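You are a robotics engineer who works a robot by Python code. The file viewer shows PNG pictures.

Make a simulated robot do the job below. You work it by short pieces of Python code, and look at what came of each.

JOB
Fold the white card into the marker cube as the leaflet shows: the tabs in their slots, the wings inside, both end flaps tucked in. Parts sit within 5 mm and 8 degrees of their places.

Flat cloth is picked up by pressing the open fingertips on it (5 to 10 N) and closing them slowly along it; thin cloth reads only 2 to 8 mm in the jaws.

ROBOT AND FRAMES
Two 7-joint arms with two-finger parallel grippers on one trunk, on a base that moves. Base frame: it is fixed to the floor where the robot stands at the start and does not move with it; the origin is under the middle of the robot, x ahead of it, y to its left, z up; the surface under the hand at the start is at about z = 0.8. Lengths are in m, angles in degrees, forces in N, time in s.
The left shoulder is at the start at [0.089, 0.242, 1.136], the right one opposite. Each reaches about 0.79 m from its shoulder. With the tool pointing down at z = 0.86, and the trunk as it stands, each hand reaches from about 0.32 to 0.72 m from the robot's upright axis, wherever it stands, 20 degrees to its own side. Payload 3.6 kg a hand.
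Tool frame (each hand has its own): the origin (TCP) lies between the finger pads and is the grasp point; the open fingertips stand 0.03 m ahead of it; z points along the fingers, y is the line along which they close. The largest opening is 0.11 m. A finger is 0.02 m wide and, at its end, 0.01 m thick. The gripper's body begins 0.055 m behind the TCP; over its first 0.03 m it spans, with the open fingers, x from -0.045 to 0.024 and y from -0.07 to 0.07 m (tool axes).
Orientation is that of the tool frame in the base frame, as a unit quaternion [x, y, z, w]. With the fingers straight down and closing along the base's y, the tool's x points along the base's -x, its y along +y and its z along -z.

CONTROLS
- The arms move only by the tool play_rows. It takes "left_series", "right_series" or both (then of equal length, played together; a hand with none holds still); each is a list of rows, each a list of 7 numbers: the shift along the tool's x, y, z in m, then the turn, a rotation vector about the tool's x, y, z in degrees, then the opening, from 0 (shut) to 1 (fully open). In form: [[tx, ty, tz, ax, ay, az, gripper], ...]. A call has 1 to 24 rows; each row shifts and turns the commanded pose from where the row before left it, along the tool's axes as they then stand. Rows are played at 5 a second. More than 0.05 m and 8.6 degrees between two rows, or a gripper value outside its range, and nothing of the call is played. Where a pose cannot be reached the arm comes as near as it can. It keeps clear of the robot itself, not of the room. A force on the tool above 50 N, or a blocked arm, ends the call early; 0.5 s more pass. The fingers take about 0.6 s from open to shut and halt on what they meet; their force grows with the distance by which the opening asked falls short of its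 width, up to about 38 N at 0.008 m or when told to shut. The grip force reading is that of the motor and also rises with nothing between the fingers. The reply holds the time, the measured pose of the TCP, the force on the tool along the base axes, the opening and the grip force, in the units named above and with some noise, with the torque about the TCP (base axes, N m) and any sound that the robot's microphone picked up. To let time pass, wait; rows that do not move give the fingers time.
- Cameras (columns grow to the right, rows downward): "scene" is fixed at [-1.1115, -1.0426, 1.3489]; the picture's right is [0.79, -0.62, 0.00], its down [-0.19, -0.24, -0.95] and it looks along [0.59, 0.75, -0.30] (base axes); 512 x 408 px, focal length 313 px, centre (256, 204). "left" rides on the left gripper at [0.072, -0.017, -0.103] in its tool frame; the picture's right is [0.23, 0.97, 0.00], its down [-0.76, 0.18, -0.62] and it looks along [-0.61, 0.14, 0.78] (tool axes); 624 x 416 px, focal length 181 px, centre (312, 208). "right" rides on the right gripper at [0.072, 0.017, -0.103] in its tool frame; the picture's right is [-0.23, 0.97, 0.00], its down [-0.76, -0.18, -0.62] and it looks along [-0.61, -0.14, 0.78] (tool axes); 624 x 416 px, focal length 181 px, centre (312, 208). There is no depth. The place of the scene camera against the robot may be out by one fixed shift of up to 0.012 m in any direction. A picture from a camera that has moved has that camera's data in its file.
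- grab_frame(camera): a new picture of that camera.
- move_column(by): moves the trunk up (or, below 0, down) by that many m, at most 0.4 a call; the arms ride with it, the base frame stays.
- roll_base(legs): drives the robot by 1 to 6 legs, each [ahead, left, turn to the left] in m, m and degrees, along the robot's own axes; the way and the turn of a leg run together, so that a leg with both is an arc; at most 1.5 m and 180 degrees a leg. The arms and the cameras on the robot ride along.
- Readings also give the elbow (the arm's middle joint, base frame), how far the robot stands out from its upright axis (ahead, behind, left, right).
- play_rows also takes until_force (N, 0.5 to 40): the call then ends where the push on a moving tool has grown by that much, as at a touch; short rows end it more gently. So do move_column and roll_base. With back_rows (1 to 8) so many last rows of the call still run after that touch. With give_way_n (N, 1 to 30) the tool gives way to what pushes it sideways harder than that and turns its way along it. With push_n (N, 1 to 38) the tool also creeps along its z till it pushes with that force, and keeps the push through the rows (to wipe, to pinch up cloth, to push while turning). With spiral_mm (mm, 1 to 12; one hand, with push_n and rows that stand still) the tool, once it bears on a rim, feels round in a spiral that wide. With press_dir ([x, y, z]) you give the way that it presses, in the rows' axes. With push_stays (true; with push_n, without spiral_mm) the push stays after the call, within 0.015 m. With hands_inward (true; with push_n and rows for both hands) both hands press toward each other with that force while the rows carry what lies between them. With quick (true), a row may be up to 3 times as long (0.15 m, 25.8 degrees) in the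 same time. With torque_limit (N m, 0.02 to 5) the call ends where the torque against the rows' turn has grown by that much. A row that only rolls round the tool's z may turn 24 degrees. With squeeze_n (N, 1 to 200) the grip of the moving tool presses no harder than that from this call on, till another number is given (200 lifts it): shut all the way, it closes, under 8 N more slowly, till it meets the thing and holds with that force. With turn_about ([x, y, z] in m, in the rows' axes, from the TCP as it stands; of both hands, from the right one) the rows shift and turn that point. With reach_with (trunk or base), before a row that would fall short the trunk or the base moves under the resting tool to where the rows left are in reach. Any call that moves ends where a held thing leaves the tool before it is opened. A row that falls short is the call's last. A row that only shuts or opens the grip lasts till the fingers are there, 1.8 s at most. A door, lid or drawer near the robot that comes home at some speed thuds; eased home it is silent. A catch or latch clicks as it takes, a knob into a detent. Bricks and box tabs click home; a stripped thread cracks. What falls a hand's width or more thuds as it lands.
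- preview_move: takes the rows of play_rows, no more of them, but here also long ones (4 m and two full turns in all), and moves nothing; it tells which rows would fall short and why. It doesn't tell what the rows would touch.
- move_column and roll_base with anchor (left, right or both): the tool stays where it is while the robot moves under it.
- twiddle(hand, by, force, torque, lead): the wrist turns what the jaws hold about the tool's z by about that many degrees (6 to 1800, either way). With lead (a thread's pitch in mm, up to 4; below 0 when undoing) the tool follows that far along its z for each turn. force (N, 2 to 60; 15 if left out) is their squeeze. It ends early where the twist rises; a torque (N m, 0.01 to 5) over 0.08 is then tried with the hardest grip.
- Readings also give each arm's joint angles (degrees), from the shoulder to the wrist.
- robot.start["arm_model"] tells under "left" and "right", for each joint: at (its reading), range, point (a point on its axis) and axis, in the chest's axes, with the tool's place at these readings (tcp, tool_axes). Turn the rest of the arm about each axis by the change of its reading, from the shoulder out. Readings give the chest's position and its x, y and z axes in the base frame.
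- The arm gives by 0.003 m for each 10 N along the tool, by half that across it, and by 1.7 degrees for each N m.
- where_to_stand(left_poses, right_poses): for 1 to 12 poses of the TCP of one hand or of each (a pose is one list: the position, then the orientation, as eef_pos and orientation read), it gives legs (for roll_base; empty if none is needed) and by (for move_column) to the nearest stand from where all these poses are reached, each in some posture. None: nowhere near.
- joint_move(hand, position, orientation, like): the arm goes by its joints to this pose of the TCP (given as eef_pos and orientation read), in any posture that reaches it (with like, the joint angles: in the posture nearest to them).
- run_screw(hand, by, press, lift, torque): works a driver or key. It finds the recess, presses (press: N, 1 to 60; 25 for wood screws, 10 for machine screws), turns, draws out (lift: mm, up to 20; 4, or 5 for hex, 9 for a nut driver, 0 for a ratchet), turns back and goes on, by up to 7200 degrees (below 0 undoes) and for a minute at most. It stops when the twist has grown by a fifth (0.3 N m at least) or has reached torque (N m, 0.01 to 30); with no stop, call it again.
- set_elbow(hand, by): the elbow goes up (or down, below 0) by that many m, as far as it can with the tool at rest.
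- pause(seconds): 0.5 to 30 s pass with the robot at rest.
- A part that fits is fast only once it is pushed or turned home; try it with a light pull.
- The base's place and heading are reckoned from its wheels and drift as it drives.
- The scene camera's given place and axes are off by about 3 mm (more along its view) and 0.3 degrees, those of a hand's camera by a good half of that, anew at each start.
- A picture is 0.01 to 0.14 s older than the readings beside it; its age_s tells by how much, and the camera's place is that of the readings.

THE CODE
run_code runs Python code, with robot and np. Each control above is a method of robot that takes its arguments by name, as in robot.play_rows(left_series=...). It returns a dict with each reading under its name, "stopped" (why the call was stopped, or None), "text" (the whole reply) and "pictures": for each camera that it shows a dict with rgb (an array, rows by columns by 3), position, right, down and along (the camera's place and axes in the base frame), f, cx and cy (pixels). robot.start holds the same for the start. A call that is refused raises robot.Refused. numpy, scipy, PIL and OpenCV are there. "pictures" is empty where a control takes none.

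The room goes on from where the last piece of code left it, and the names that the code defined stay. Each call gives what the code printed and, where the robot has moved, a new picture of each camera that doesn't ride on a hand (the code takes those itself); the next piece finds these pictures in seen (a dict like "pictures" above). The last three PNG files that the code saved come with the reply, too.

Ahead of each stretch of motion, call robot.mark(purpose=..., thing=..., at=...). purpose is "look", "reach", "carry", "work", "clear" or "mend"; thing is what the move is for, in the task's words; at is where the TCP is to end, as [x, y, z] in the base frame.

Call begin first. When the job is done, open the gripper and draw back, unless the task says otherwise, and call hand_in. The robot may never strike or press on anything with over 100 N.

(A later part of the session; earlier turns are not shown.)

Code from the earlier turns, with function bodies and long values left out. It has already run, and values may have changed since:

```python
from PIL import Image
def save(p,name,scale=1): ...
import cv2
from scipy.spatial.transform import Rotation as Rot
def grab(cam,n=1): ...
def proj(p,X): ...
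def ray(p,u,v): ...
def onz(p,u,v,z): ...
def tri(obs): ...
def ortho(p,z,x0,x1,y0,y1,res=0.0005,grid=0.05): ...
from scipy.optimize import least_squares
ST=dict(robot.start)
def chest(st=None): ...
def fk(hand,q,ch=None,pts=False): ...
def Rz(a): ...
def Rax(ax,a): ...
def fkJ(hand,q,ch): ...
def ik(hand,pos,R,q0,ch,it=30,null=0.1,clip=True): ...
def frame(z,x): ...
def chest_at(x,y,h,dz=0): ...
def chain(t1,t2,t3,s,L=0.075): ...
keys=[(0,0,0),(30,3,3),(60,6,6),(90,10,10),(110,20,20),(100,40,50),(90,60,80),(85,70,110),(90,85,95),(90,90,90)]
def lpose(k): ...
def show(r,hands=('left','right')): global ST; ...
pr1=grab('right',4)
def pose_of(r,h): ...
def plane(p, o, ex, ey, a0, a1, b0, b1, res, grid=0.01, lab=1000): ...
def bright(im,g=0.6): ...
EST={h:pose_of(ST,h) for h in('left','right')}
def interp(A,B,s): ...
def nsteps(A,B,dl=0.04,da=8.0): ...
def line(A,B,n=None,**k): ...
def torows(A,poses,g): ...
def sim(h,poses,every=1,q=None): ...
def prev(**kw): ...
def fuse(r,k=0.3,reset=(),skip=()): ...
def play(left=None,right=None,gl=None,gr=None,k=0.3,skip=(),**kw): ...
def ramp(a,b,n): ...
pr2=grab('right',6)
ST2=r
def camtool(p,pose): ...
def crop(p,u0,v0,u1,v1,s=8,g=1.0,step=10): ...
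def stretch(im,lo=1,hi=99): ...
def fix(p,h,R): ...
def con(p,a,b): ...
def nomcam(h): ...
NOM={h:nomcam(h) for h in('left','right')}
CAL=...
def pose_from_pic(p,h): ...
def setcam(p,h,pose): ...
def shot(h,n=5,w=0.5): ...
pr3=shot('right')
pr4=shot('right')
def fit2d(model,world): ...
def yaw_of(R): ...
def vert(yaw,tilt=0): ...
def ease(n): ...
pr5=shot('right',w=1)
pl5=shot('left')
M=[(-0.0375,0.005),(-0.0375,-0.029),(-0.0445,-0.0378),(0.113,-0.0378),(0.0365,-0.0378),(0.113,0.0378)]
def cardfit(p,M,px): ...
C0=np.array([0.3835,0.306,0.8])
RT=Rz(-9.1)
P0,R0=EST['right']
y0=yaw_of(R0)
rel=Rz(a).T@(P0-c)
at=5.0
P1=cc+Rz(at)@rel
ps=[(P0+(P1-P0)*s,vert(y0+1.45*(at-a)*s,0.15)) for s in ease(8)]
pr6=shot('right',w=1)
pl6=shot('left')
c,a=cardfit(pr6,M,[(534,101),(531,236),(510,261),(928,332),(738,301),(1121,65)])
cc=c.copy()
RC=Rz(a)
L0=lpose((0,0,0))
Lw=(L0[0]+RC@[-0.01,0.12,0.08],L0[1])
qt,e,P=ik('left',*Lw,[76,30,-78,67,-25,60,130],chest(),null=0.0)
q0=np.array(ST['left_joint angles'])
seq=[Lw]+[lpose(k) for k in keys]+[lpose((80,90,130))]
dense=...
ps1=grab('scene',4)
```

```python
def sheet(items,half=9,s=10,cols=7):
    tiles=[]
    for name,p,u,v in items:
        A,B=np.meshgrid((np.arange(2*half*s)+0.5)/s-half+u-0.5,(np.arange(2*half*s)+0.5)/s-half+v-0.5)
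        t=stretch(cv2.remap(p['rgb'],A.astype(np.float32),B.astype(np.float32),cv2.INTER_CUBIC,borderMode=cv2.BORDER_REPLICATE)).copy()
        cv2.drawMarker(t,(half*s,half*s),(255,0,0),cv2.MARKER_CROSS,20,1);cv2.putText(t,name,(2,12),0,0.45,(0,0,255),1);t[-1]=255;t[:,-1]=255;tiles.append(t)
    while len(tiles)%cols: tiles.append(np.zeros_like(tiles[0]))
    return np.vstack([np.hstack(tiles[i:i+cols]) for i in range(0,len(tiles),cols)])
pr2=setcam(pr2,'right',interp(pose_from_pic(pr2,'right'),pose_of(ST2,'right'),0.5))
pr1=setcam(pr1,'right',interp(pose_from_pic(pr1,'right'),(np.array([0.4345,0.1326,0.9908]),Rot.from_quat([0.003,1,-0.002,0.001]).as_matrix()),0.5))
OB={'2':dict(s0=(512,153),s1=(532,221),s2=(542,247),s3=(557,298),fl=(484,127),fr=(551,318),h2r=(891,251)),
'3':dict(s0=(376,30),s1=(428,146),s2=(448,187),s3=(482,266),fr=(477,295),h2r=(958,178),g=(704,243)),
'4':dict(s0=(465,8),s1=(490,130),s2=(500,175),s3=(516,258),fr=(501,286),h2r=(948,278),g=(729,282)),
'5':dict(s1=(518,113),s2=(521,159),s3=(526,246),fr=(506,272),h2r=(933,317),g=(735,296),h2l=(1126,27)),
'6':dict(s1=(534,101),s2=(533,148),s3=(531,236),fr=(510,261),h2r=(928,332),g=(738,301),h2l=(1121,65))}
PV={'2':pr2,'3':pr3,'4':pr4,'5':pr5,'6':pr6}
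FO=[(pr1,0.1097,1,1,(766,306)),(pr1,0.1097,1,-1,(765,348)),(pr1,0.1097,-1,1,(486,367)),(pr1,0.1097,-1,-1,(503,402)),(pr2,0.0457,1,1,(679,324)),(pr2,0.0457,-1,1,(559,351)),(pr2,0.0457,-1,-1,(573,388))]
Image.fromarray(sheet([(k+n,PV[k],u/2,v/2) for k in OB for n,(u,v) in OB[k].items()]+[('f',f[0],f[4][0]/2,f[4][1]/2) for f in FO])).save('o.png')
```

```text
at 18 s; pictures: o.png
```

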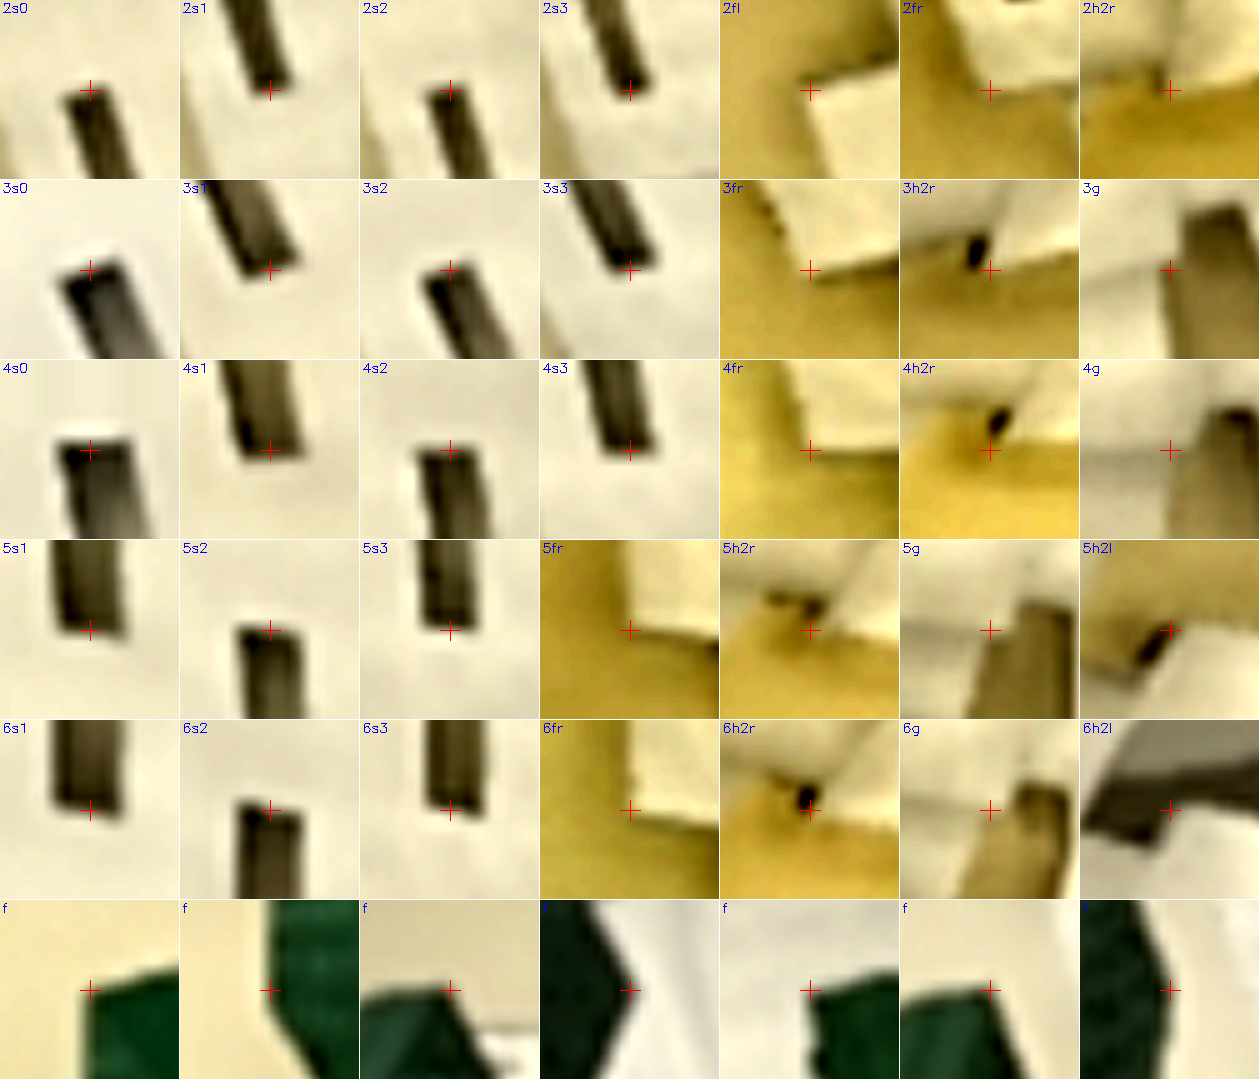

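```python
OB['4']['h2r']=(951,276);OB['6']['h2r']=(930,333);OB['5']['h2r']=(935,317);OB['2']['fl']=(483,126);OB['2']['fr']=(549,318)
OB['1']=dict(fl=(511,376),fr=(431,379));PV['1']=pr1
views=list(OB);grp={'1':0,'2':0,'3':0,'4':1,'5':2,'6':3}
def unpack(x):
    return dict(dc=x[0:3],dr=x[3:6],zc=x[6],tip=x[7],fs=x[8],k1=x[9],geo=x[10:17],cp=x[17:29].reshape(4,3),vp=x[29:].reshape(-1,6))
def cpts(g):
    L,so,si,fe,w,gu,h2=g
    return dict(s0=(-L/2,so,0),s1=(-L/2,si,0),s2=(-L/2,-si,0),s3=(-L/2,-so,0),fl=(fe,w,0),fr=(fe,-w,0),g=(gu,-w,0),h2r=(1.5*L,-w,h2),h2l=(1.5*L,w,h2))
def resid(x,free=1):
    d=unpack(x);cp=NOM['right'][0]+d['dc'];cR=Rot.from_rotvec(d['dr']).as_matrix()@NOM['right'][1];pts=cpts(d['geo']);out=[]
    def pj(Xt):
        X=cR.T@(Xt-cp);n=X[:2]/X[2];return np.array([312,208])+181*(1+d['fs'])*n*(1+d['k1']*(n@n))
    for i,k in enumerate(views):
        p,R=PV[k]['pose'];p=p+d['vp'][i,:3];R=Rot.from_rotvec(d['vp'][i,3:]).as_matrix()@R
        cx,cy,ca=d['cp'][grp[k]]
        for n,uv in OB[k].items():
            out+=list((pj(R.T@(np.array([cx,cy,d['zc']])+Rz(ca)@pts[n]-p))-np.array(uv)/2)/0.4)
        out+=list(d['vp'][i,:3]/0.0005)+list(d['vp'][i,3:]/0.002)
        if k in '3456': out.append((p[2]-d['tip']-d['zc'])/0.0002)
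    for p,w,sy,sx,uv in FO: out+=list((pj(np.array([sx*0.0095,sy*w/2,d['tip']]))-np.array(uv)/2)/0.7)
    out+=list(d['dc']/0.003)+list(d['dr']/0.003)+[(d['tip']-0.03)/0.001,d['fs']/(0.02*free),d['k1']/(0.02*free),(d['geo'][6]-0.001)/0.001]
    return np.array(out)
x0=np.r_[np.zeros(6),0.802,0.03,0,0,[0.075,0.029,0.005,-0.0445,0.0378,0.0365,0.001],[0.552,-0.044,-10.4,0.52,0.067,-16.6,0.526,0.189,-1.6,0.523,0.2346,4.4],np.zeros(6*len(views))]
for free in (1e-3,1):
    s=least_squares(resid,x0,args=(free,),x_scale='jac');d=unpack(s.x);print(s.cost,len(s.fun));print({k:v for k,v in d.items() if k!='vp'})
    sd=unpack(np.sqrt(np.diag(np.linalg.inv(s.jac.T@s.jac))));print('sd',{k:v for k,v in sd.items() if k not in('vp','cp')})
```

```text
59.95643302872147 138
{'dc': array([-0.0025,  0.    ,  0.0042]), 'dr': array([-0.0002,  0.0054,  0.0017]), 'zc': np.float64(0.8023700398425323), 'tip': np.float64(0.02956059630519435), 'fs': np.float64(2.232339662566294e-07), 'k1': np.float64(-9.092277418177768e-07), 'geo': array([ 0.0754,  0.0284,  0.0052, -0.0448,  0.0377,  0.0359, -0.0017]), 'cp': array([[  0.5523,  -0.0433, -10.6026],
       [  0.5205,   0.0672, -16.6012],
       [  0.5266,   0.1894,  -1.7072],
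       [  0.5242,   0.235 ,   4.3086]])}
sd {'dc': array([0.0004, 0.0004, 0.0011]), 'dr': array([0.0022, 0.0023, 0.0022]), 'zc': np.float64(0.0009839294909216659), 'tip': np.float64(0.0009501395368963561), 'fs': np.float64(1.9999912344316427e-05), 'k1': np.float64(1.999888796154232e-05), 'geo': array([0.0004, 0.0001, 0.0001, 0.0002, 0.0002, 0.0002, 0.0005])}
48.840926117107685 138
{'dc': array([-0.0011,  0.0009,  0.0037]), 'dr': array([0.0033, 0.0012, 0.0037]), 'zc': np.float64(0.8022895916367836), 'tip': np.float64(0.029609623976509902), 'fs': np.float64(0.0137361990221771), 'k1': np.float64(-0.006208422250228137), 'geo': array([ 0.075 ,  0.0287,  0.0052, -0.0446,  0.038 ,  0.0357, -0.0011]), 'cp': array([[  0.5525,  -0.0431, -10.4733],
       [  0.5206,   0.0676, -16.5374],
       [  0.5266,   0.1898,  -1.68  ],
       [  0.5242,   0.2354,   4.3053]])}
sd {'dc': array([0.0008, 0.0005, 0.0013]), 'dr': array([0.0023, 0.0024, 0.0023]), 'zc': np.float64(0.0009892222825103214), 'tip': np.float64(0.0009530962493750704), 'fs': np.float64(0.0071593999897005805), 'k1': np.float64(0.0018991195390548855), 'geo': array([0.0004, 0.0002, 0.0001, 0.0002, 0.0002, 0.0002, 0.0005])}
at 18 s; pictures: none, as the robot has not moved
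```

```python
CAL['right']=(NOM['right'][0]+[-0.0022,0.0002,0.0042],Rot.from_rotvec([0,0.004,0.002]).as_matrix()@NOM['right'][1])
cc=np.array([0.5242,0.2351,0.802]);ca=4.3;RC=Rz(ca)
def holdpose(lean,h,v=-0.084,u=0.0):
    R=RC@frame([0,np.sin(np.radians(lean)),-np.cos(np.radians(lean))],[0,1,0])
    return cc+RC@[u,v,h]-R@[-0.01,0,0.03],R
EST['right']=(pr6['pose'][0]+[0,0.0005,-0.0025],vert(y0+1.45*(5+1.63),0.0))
H=holdpose(47,0.004)
robot.mark(purpose='reach',thing='white card, right end flap (hold it down)',at=[float(v) for v in holdpose(47,0)[0]])
A=(EST['right'][0]+[0,0,0.008],EST['right'][1])
ps=[A];tipA=A[0]+A[1]@[-0.01,0,0.03];tipH=H[0]+H[1]@[-0.01,0,0.03]
for s in ramp(0,1,7):
    R=interp(A,H,s)[1];ps.append((tipA+(tipH-tipA)*s+[0,0,0.004*np.sin(np.pi*s)]-R@[-0.01,0,0.03],R))
r=play(right=ps,k=0.7)
pr7=shot('right');save(pr7,'r.png',2)
print('pivot',RC.T@(pr7['pose'][0]+pr7['pose'][1]@[-0.01,0,0.03]-cc))
Image.fromarray(plane(con(pr7,90,210),cc,-RC[:,1],-RC[:,0],-0.15,0.15,-0.29,0.06,0.0003)).save('o.png')
Lw=(np.array([0.60,0.45,0.93]),lpose((0,0,0))[1])
qt,e,P=ik('left',*Lw,[80,40,-78,90,-25,50,130],chest(),null=0.0);print(qt,e)
q0=np.array(ST['left_joint angles'])
for s in np.linspace(0,1,6):
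    p,R,P=fk('left',q0+(qt-q0)*s,pts=True);print(round(s,1),p.round(3),R[:,2].round(2),P[5].round(2),P[3].round(2))
```

```text
t 20.0 stopped None
left [0.4454, 0.435, 1.0562] [0.003, 1.0, -0.001, 0.0] F [0.5, 0.0, -0.5] M [-0.01, -0.02, -0.02] op 0.1099 0.0 q [155.2, 38.9, -104.5, 121.8, 163.6, -104.6, 109.6] el [0.3614, 0.71, 1.2461]
right [0.5319, 0.136, 0.8344] [0.624, 0.671, 0.267, -0.297] F [0.1, 0.1, 0.3] M [0.0, 0.01, -0.01] op 0.0461 0.0 q [72.8, 59.5, -65.1, 112.8, -89.7, 71.6, -74.4] el [0.3321, -0.2028, 0.9647]
   right joints allow a turn about the tool's z of : [240.0, -90.0]
  meas-est left [0.1 0.6 0.3] [-0.08  0.    0.01]
  meas-est right [ 0.3 -0.3  0.6] [0.04 0.71 0.16]
pivot [-0.0002 -0.0843  0.0046]
[ 83.3703  60.6187 -81.7174  98.8219 -18.4796  55.5405 151.5918] 2.1072647989156192e-16
0.0 [0.446 0.435 1.055] [-0. -0. -1.] [0.45 0.43 1.25] [0.36 0.71 1.24]
0.2 [0.56  0.383 1.047] [ 0.31 -0.42 -0.85] [0.5  0.46 1.21] [0.39 0.73 1.19]
0.4 [0.657 0.372 1.067] [ 0.58 -0.67 -0.46] [0.55 0.5  1.16] [0.4  0.75 1.13]
0.6 [0.698 0.392 1.077] [ 0.62 -0.78 -0.05] [0.58 0.54 1.09] [0.4  0.76 1.07]
0.8 [0.673 0.417 1.035] [ 0.41 -0.9   0.13] [0.59 0.59 1.01] [0.38 0.78 1.02]
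1.0 [0.6  0.45 0.93] [ 0.07 -1.   -0.  ] [0.59 0.64 0.93] [0.35 0.79 0.99]
at 20 s; pictures: scene, r.png, o.png
```

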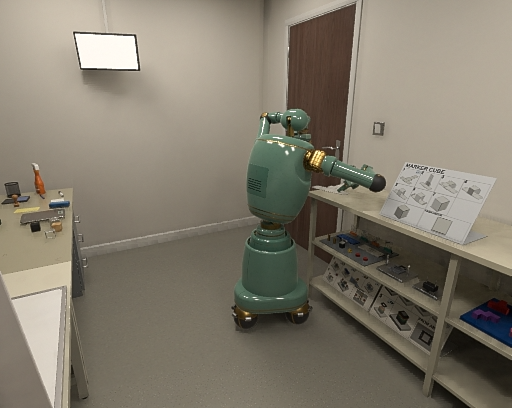

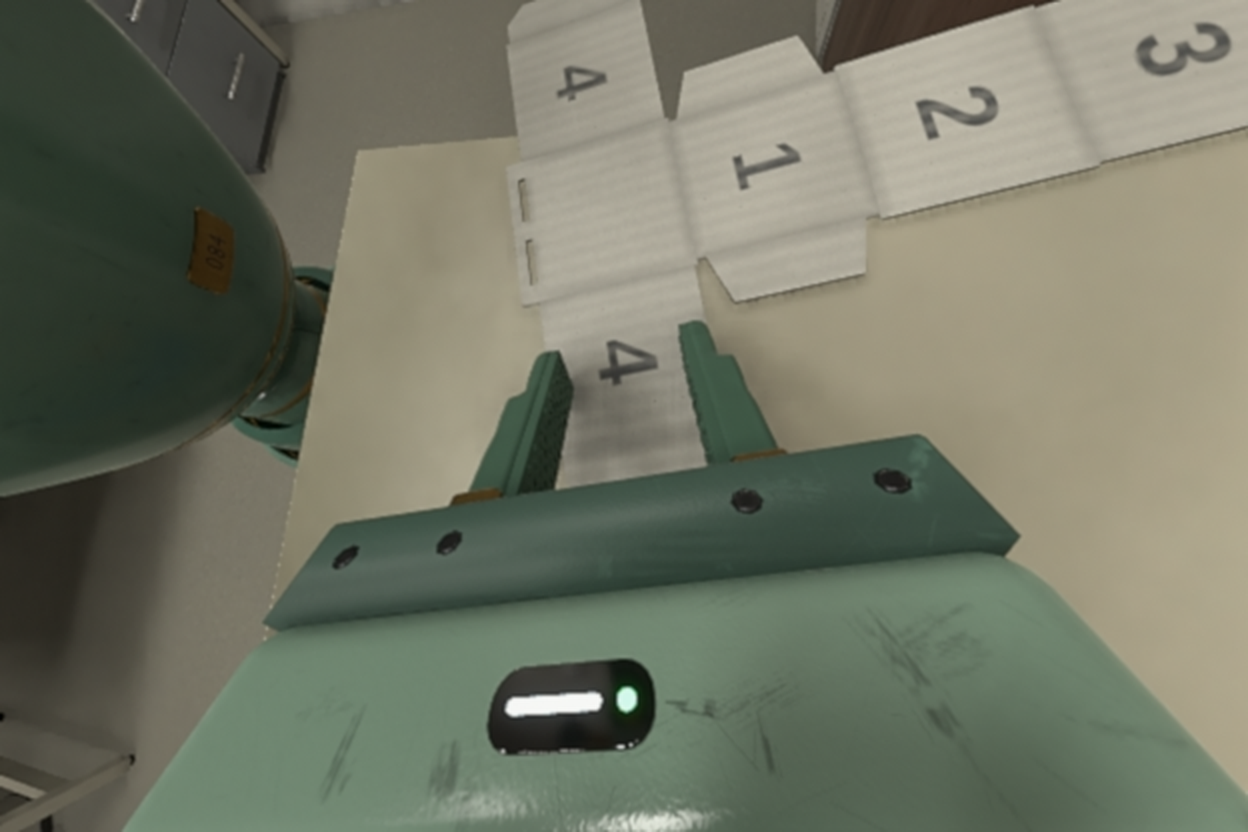

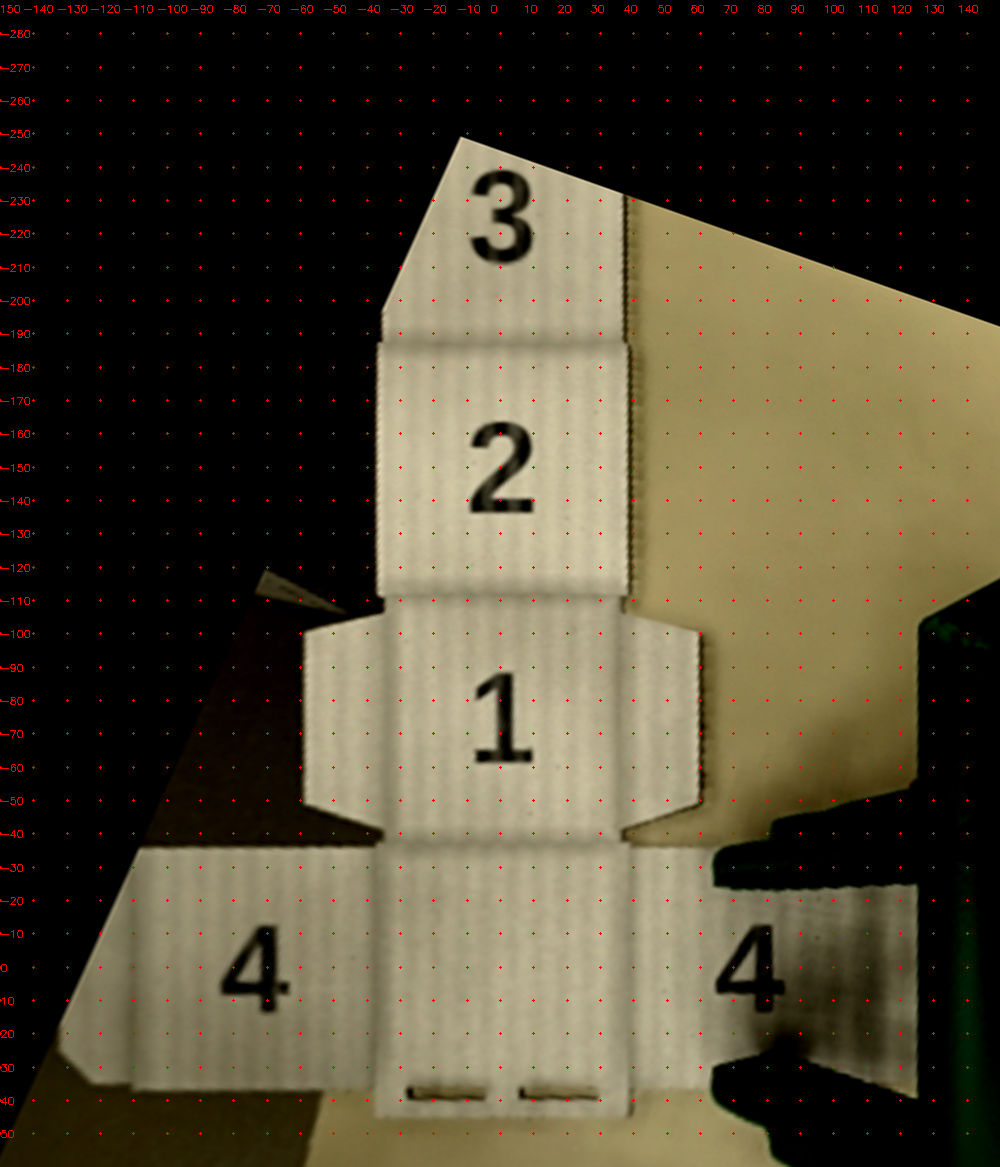

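```python
EST['right']=pr7['pose']
cc=cc+RC@[0,-0.0007,0]
ps=[holdpose(47,0.002,u=-0.0005)]+[holdpose(47,h,u=-0.0005) for h in np.arange(0.0013,-0.004,-0.0007)]
r=play(right=ps,until_force=4)
print('pivot',RC.T@(EST['right'][0]+EST['right'][1]@[-0.01,0,0.03]-cc))
L0=lpose((0,0,0))
robot.mark(purpose='reach',thing='white card, panel 3',at=[float(v) for v in L0[0]])
r=robot.joint_move(hand='left',position=[float(v) for v in Lw[0]],orientation=[float(v) for v in Rot.from_matrix(Lw[1]).as_quat()],like=[float(v) for v in qt])
EST['left']=Lw;show(r);fuse(r)
pl8=shot('left');save(pl8,'l.png',2)
Image.fromarray(plane(con(pl8,60,210),cc,-RC[:,1],-RC[:,0],-0.15,0.15,-0.29,0.06,0.0004)).save('o.png')
```

```text
t 21.9 stopped stopped in row 7 (right hand): the force on the tool changed by as much as was asked; the commanded pose now lies on the row's line, as far along as the tool got
left [0.4453, 0.435, 1.0561] [0.003, 1.0, -0.001, 0.0] F [-1.1, -0.1, 0.8] M [-0.02, 0.02, -0.01] op 0.1099 0.0 q [155.2, 38.9, -104.5, 121.8, 163.5, -104.6, 109.6] el [0.362, 0.711, 1.2456]
right [0.5312, 0.1346, 0.8296] [0.623, 0.672, 0.272, -0.293] F [0.0, 0.1, 1.6] M [0.04, -0.03, 0.01] op 0.0461 0.0 q [72.0, 59.8, -65.1, 112.9, -89.8, 70.6, -75.0] el [0.3348, -0.2004, 0.9598]
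   right joints allow a turn about the tool's z of : [240.0, -90.0]
   stopped in row 7 (right hand) : the force on the tool changed by as much as was asked; the commanded pose now lies on the row's line, as far along as the tool got
  meas-est left [-0.1  0.2 -0. ] [-0.02  0.    0.  ]
  meas-est right [ 0.  -0.9  3.4] [ 0.14 -0.02  0.02]
pivot [-0.0005 -0.0849 -0.0001]
t 26.5 stopped None
left [0.6007, 0.4494, 0.9311] [-0.025, 0.707, -0.706, 0.027] F [0.6, -0.2, 0.3] M [0.01, 0.0, 0.02] op 0.1099 0.0 q [82.7, 60.4, -80.8, 98.7, -19.3, 55.6, 152.1] el [0.3485, 0.7909, 0.9877]
right [0.5316, 0.1344, 0.8296] [0.623, 0.672, 0.272, -0.293] F [0.3, -0.7, 1.8] M [0.07, -0.02, 0.0] op 0.0461 0.0 q [71.9, 59.7, -65.2, 112.7, -89.8, 70.6, -75.2] el [0.3348, -0.2004, 0.9598]
  meas-est left [ 0.7 -0.6  1.1] [ 0.09 -0.16 -0.08]
  meas-est right [ 0.4 -0.2  0. ] [0. 0. 0.]
at 27 s; pictures: scene, l.png, o.png
```

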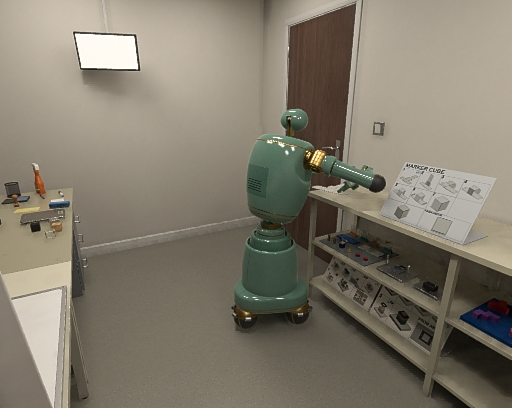

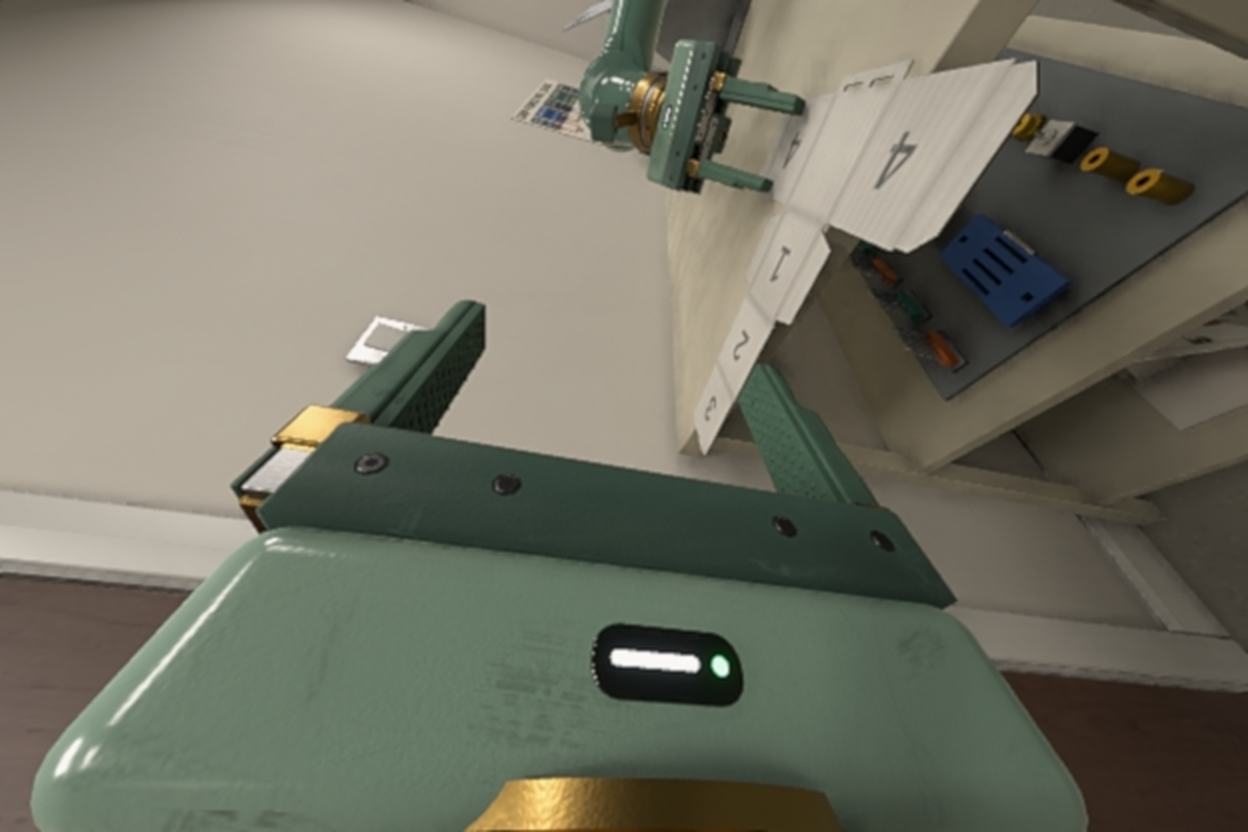

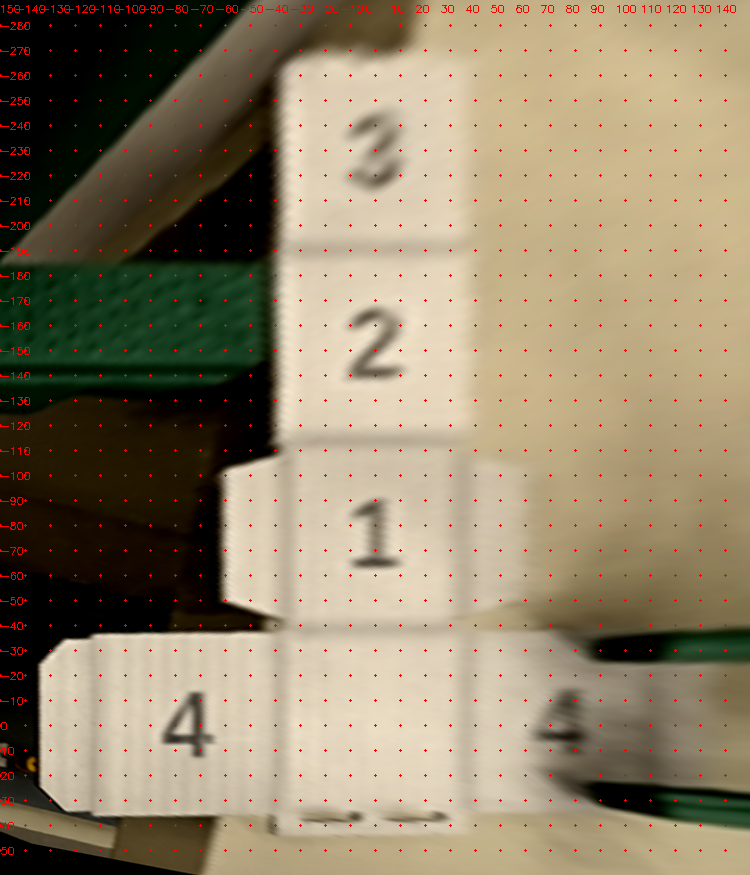

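```python
HZ=-0.001  # hinge line below the card's top face
SG=0.022;VG=0.039
def lpose(k):
    p,d=chain(*k,SG);return cc+RC@(p+[0,VG,HZ]),RC@frame([0,-1,0],-d)
def bez(P,n,e=True):
    P=np.array(P);out=[]
    for s in (ease(n)*0.6+0.4*ramp(0,1,n) if e else ramp(0,1,n)):
        Q=P
        while len(Q)>1: Q=Q[:-1]*(1-s)+Q[1:]*s
        out.append(Q[0])
    return out
L0=lpose((0,0,0));L0=(L0[0]+[0,0,0.001],L0[1])
P=bez([EST['left'][0],L0[0]+RC@[0,0.13,0.02],L0[0]+RC@[0,0.09,0],L0[0]+RC@[0,0.03,0]],9)+[L0[0]+RC@[0,v,0] for v in(0.016,0.006,0)]
pr_=[(EST['right'][0]-[0,0,0.0008*s],EST['right'][1]) for s in ramp(0,1,12)]
prev(left=[(p,L0[1]) for p in P]+[lpose(k) for k in keys[1:]]+[lpose((80,90,125))])
r=play(left=[(p,L0[1]) for p in P],gl=np.r_[ramp(1,0.3,9),0.25,0.2,0.18],right=pr_)
pl9=shot('left');save(pl9,'l.png',2);pr9=shot('right');save(pr9,'r.png',2)
```

```text
every row is in reach
t 29.6 stopped None
left [0.7294, 0.2893, 0.8024] [-0.029, 0.707, -0.707, 0.028] F [-0.5, 0.9, 0.4] M [0.01, 0.02, -0.01] op 0.0189 0.1 q [79.3, 10.0, -82.8, 32.4, -26.3, 74.6, 135.2] el [0.4616, 0.5629, 0.9122]
right [0.5316, 0.1343, 0.8296] [0.623, 0.672, 0.272, -0.293] F [-0.7, 0.4, 2.9] M [0.04, -0.01, 0.02] op 0.0461 0.2 q [71.9, 59.7, -65.2, 112.7, -89.8, 70.6, -75.2] el [0.3348, -0.2004, 0.9598]
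   left joints allow a turn about the tool's z of : [310.0, -40.0]
   right joints allow a turn about the tool's z of : [240.0, -90.0]
  meas-est left [-0.8  0.3  0.4] [-0.    0.08  0.32]
  meas-est right [ 0.3 -0.2  0.8] [0. 0. 0.]
at 30 s; pictures: scene, l.png, r.png
```

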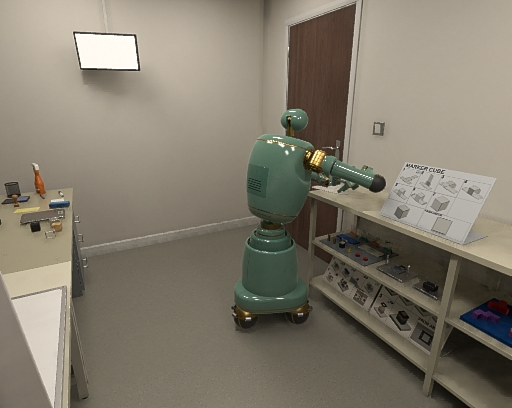

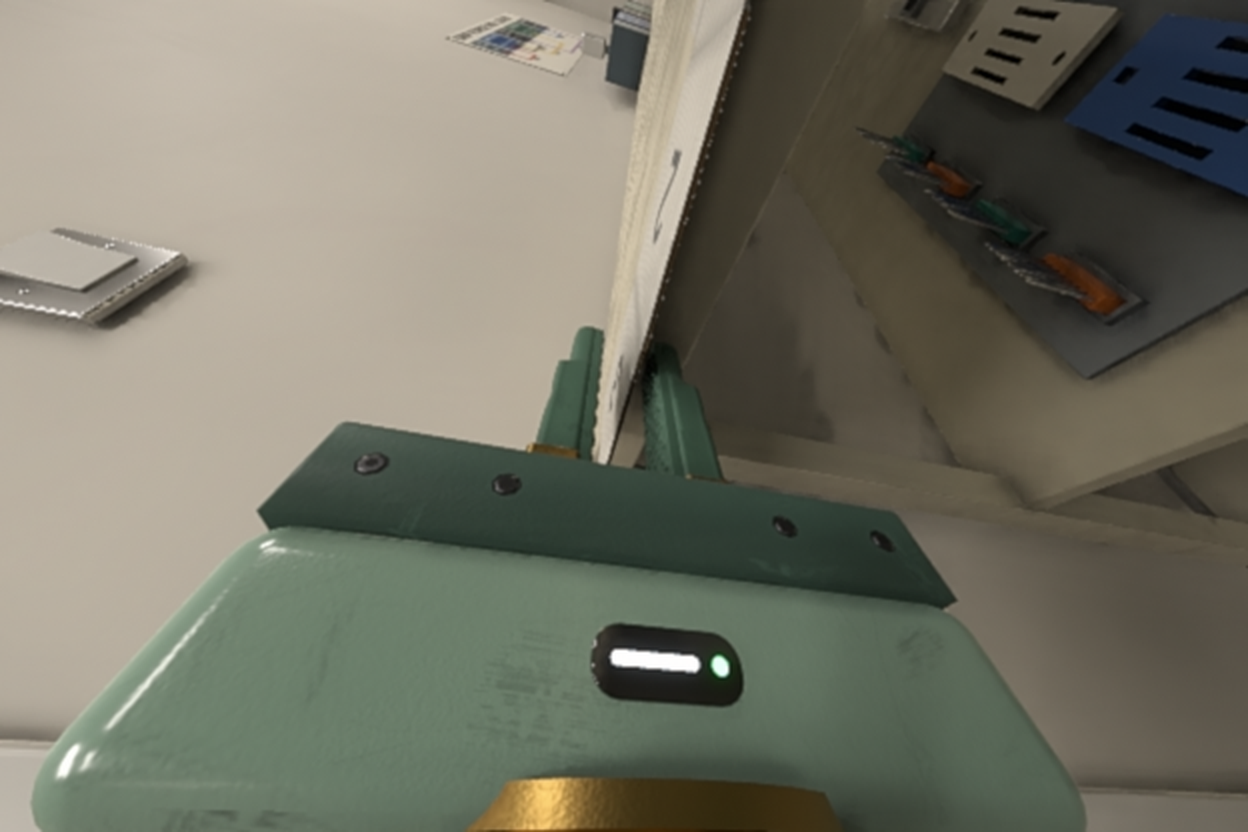

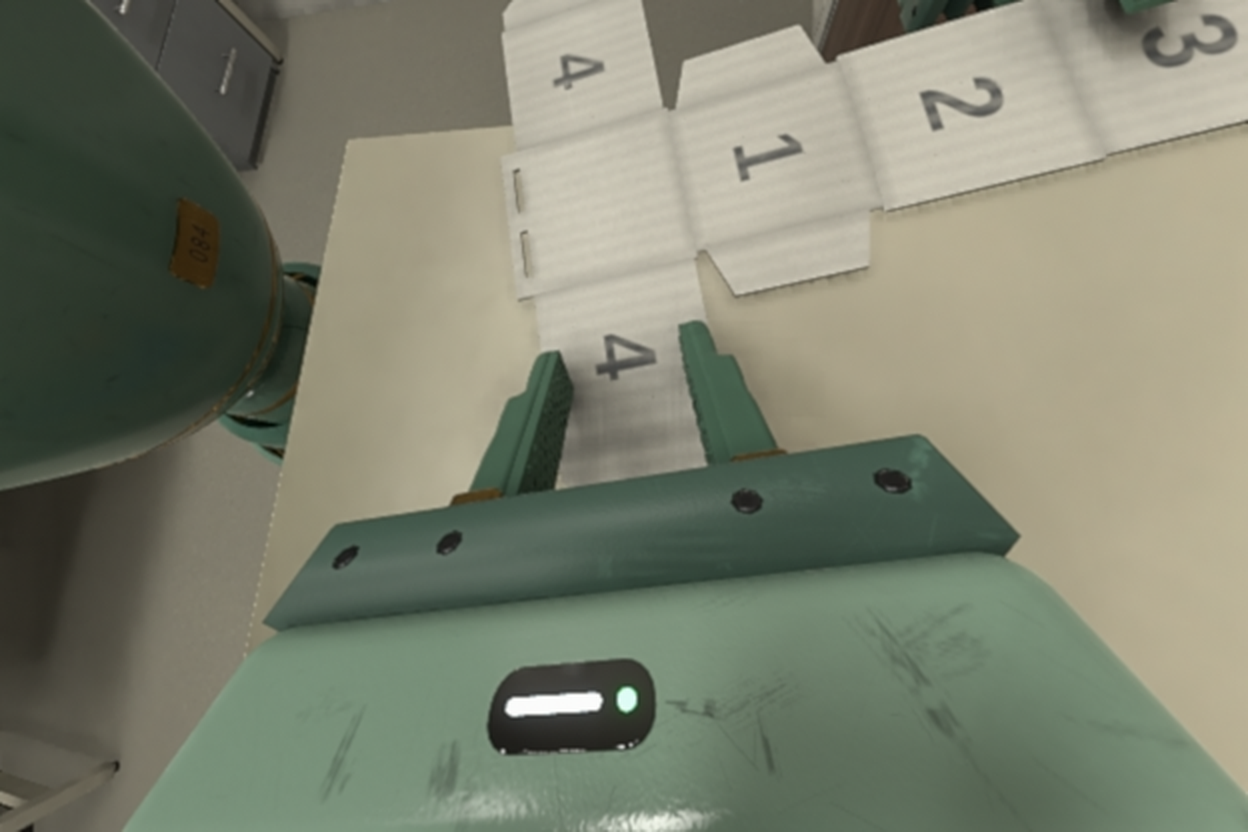

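```python
robot.mark(purpose='work',thing='white card: fold panels 1, 2 and 3',at=[float(v) for v in lpose((90,90,90))[0]])
pr_=[(EST['right'][0]-[0,0,0.0007*s],EST['right'][1]) for s in ramp(0,1,2)]
r=play(left=[(L0[0]+[0,0,0.0005],L0[1])]*2,gl=0.0,right=pr_,squeeze_n=20)
def kpath(k0,k1,n,e=0.5):
    return [tuple(np.array(k0)+(np.array(k1)-np.array(k0))*s) for s in e*ease(n)+(1-e)*ramp(0,1,n)]
ks=[(1.5,1,1),(4,3,2.5),(7.5,5.5,4),(11.5,8,5.5),(16,10.5,6.5),(21,12.5,7.5),(26,14.5,8.5),(31,16.5,9.5),(36,18.5,10.5),(40,20,11)]
r=play(left=[lpose(k) for k in ks])
def model_lines(t1,t2,t3,wl=0,wr=0,fl=0,fr=0,ll=0,lr=0):
    out=[];V=np.array([0,1.,0]);U=np.array([1.,0,0]);Z=np.array([0,0,1.])
    out.append([[-0.0448,-0.0377,0],[0.0375,-0.0377,0],[0.0375,0.0377,0],[-0.0448,0.0377,0]])
    p=np.array([0.0375,0,HZ]);ang=0
    for i,(t,w) in enumerate(((t1,0.0355),(t2,0.0377),(t3,0.0365))):
        ang+=np.radians(t);d=np.array([np.cos(ang),0,np.sin(ang)]);n=np.array([-np.sin(ang),0,np.cos(ang)]);q=p+d*(0.075 if i<2 else 0.074)
        out.append([p-w*V,q-w*V,q+w*V,p+w*V])
        if i==0:
            for s,a in((1,wl),(-1,wr)):
                e=s*V*np.cos(np.radians(a))+n*np.sin(np.radians(a));o=p+s*w*V
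                out.append([o+d*0.004,o+d*0.011+e*0.024,o+d*0.063+e*0.024,o+d*0.069])
        p=q
    for s,a,b in((1,fl,ll),(-1,fr,lr)):
        o=s*0.0375*V+HZ*Z;e=s*V*np.cos(np.radians(a))+Z*np.sin(np.radians(a));q=o+e*0.0725
        out.append([o-0.0363*U,q-0.0363*U,q+0.0363*U,o+0.0363*U])
        e=s*V*np.cos(np.radians(a+b))+Z*np.sin(np.radians(a+b))
        out.append([q-0.0345*U,q-0.0345*U+e*0.013,q-0.025*U+e*0.0225,q+0.025*U+e*0.0225,q+0.0345*U+e*0.013,q+0.0345*U])
    return [cc+np.array(l)@RC.T for l in out]
def overlay(p,lines,s=2,col=(255,0,0),box=None):
    im=cv2.resize(p['rgb'],None,fx=s,fy=s,interpolation=cv2.INTER_CUBIC)
    for l in lines:
        if ((l-p['position'])@p['along']).min()>0.005: cv2.polylines(im,[np.round(proj(p,l)*s*16).astype(np.int32)],True,col,1,cv2.LINE_AA,4)
    if box: im=im[box[1]*s:box[3]*s,box[0]*s:box[2]*s]
    return Image.fromarray(im)
pl=shot('left');pr=shot('right');ml=model_lines(*ks[-1]);overlay(pl,ml).save('l.png');overlay(pr,ml).save('r.png')
```

```text
t 30.6 stopped None
left [0.7295, 0.2889, 0.8022] [-0.027, 0.707, -0.706, 0.026] F [0.4, 0.4, -0.3] M [-0.01, -0.03, -0.01] op 0.0009 37.9 q [79.5, 9.3, -83.1, 30.8, -26.7, 75.9, 134.8] el [0.4599, 0.5587, 0.9137]
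right [0.5316, 0.1349, 0.8296] [0.623, 0.672, 0.273, -0.294] F [-0.6, 0.2, 5.0] M [0.04, -0.01, 0.01] op 0.0461 0.0 q [71.9, 59.7, -65.2, 112.5, -89.7, 70.6, -75.4] el [0.3348, -0.2004, 0.9598]
   left joints allow a turn about the tool's z of : [310.0, -40.0]
   right joints allow a turn about the tool's z of : [240.0, -90.0]
  meas-est left [-0.7 -0.1 -0.3] [ 0.08  0.08 -0.  ]
  meas-est right [0.2 0.4 1.3] [ 0.15  0.01 -0.  ]
t 33.1 stopped None
left [0.6604, 0.2839, 0.9349] [0.388, 0.591, -0.558, 0.434] F [0.2, -0.1, -0.4] M [-0.09, 0.01, 0.16] op 0.0012 20.3 q [79.9, 31.2, -71.0, 84.3, -36.2, 42.1, 100.9] el [0.4372, 0.6759, 0.9373]
right [0.5315, 0.1346, 0.8296] [0.623, 0.672, 0.273, -0.294] F [-0.6, 0.1, 4.6] M [0.12, -0.02, -0.01] op 0.0461 0.0 q [71.9, 59.7, -65.2, 112.5, -89.6, 70.6, -75.4] el [0.3348, -0.2004, 0.9598]
   left joints allow a turn about the tool's z of : [290.0, -130.0]
  meas-est left [-0.2  0.1 -0.1] [ 0.02 -0.16  0.29]
  meas-est right [0.  0.  0.9] [ 0.1  0.  -0. ]
at 33 s; pictures: scene, l.png, r.png
```

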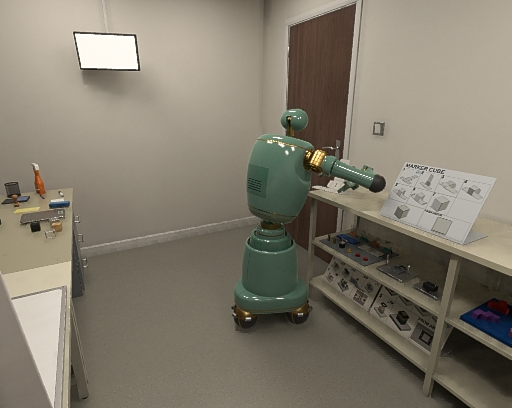

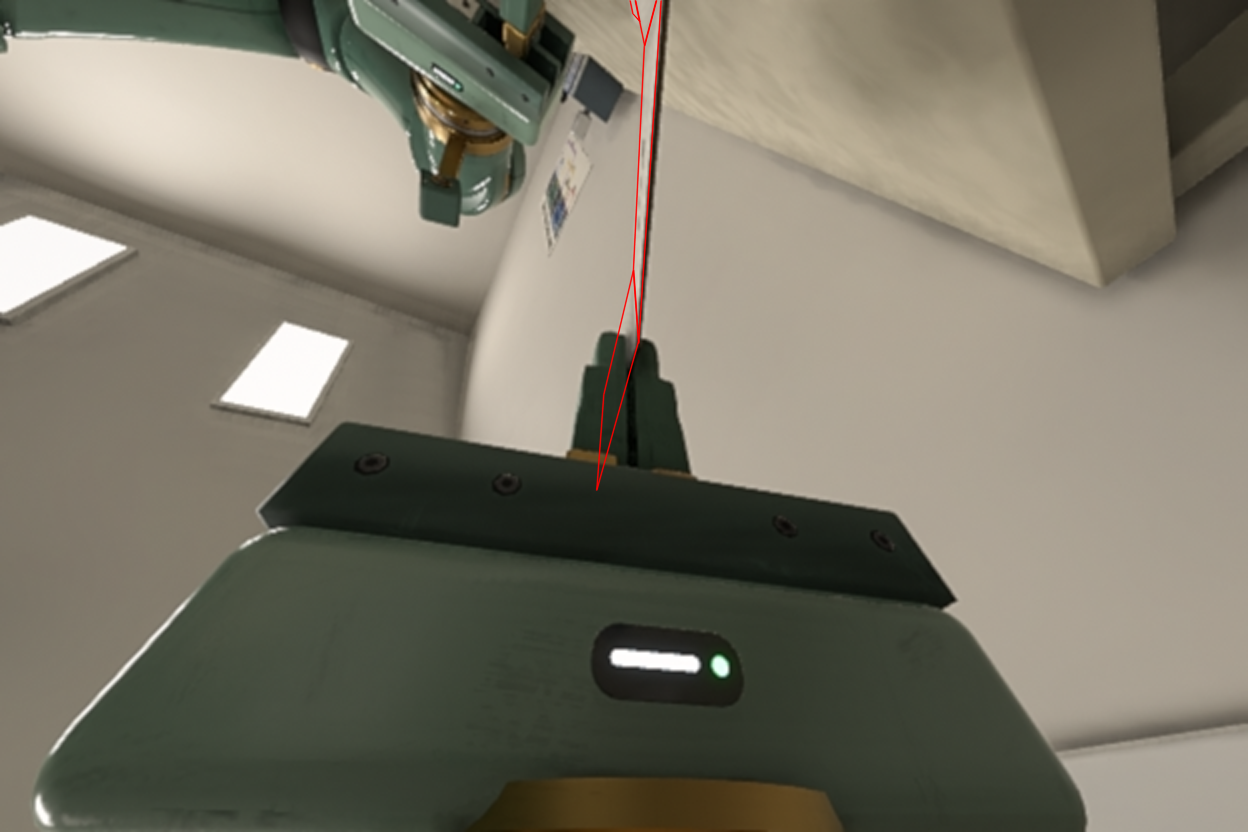

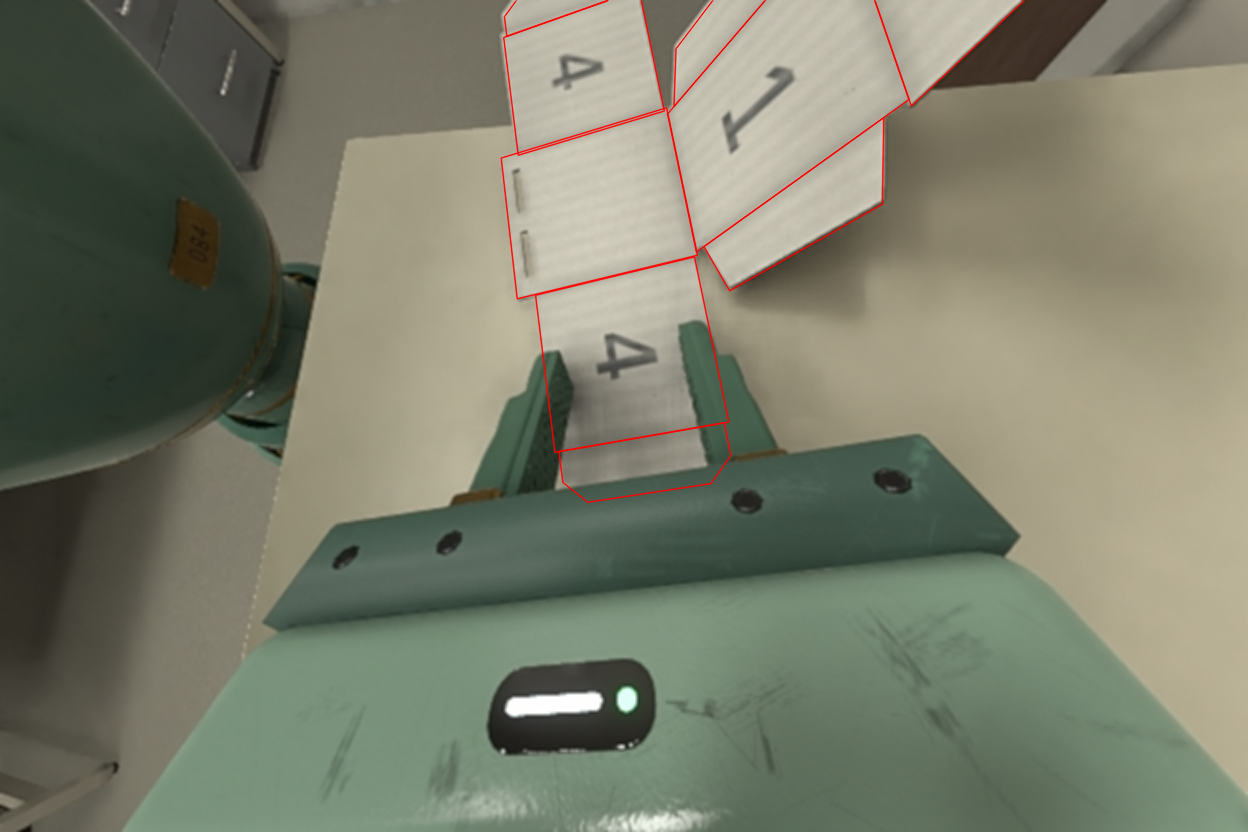

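```python
ca=4.4;RC=Rz(ca)
def clear(k):
    p,d=chain(*k,SG);n=np.array([-d[2],0,d[0]])
    pts=np.array([p+a*d+b*n for a in np.linspace(-0.024,0.045,15) for b in np.linspace(-0.07,0.07,29)])
    m=np.abs(pts[:,0])<0.037
    return round(pts[m,2].min(),4) if m.any() else None,chain(*k,0.076)[0][[0,2]].round(4)
k1=kpath(ks[-1],(120,20,12),15,0.4)
k2=kpath((120,20,12),(86,55,52),9,0.3)+kpath((86,55,52),(83,83,80),8,0)+kpath((83,83,80),(86,89,90),4,0.0)
for k in k2[::2]: print(np.round(k),clear(k))
prev(left=[lpose(k) for k in k1[2::3]+k2[2::3]])
r=play(left=[lpose(k) for k in k1],skip=('right',))
pl=shot('left');pr=shot('right',w=1);ml=model_lines(*k1[-1]);overlay(pl,ml).save('l.png');overlay(pr,ml).save('r.png')
```

```text
[117.  23.  16.] (np.float64(0.1505), array([-0.1233,  0.1463]))
[109.  31.  24.] (np.float64(0.1422), array([-0.1185,  0.1386]))
[101.  40.  35.] (np.float64(0.0713), array([-0.1102,  0.1278]))
[93. 48. 44.] (np.float64(0.051), array([-0.0997,  0.1156]))
[86. 55. 52.] (np.float64(0.0454), array([-0.0896,  0.1049]))
[85. 62. 59.] (np.float64(0.0294), array([-0.0875,  0.0817]))
[84. 69. 66.] (np.float64(0.0115), array([-0.0811,  0.0598]))
[84. 76. 73.] (np.float64(0.0048), array([-0.0707,  0.04  ]))
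[83. 83. 80.] (np.float64(0.0029), array([-0.057 ,  0.0232]))
[84. 86. 85.] (np.float64(0.0046), array([-0.0483,  0.0135]))
[86. 89. 90.] (np.float64(0.0085), array([-0.0386,  0.0056]))
every row is in reach
t 37.1 stopped None
left [0.4447, 0.2692, 0.9255] [0.679, 0.198, -0.148, 0.692] F [-1.2, 1.0, -1.1] M [0.14, 0.05, 0.09] op 0.0012 19.6 q [77.6, 46.8, -88.4, 133.2, -69.9, -1.2, 71.1] el [0.3893, 0.745, 0.9418]
right [0.5314, 0.1349, 0.8296] [0.623, 0.672, 0.273, -0.294] F [-0.1, -0.2, 4.6] M [0.02, 0.01, -0.03] op 0.0461 0.0 q [71.9, 59.7, -65.2, 112.5, -89.7, 70.6, -75.4] el [0.3348, -0.2004, 0.9598]
   left joints allow a turn about the tool's z of : [280.0, -260.0]
  meas-est left [0.1 1.8 1. ] [-0.05  0.33 -0.22]
  meas-est right [-0.1  0.3  0.6] [ 0.07  0.   -0.  ]
at 37 s; pictures: scene, l.png, r.png
```

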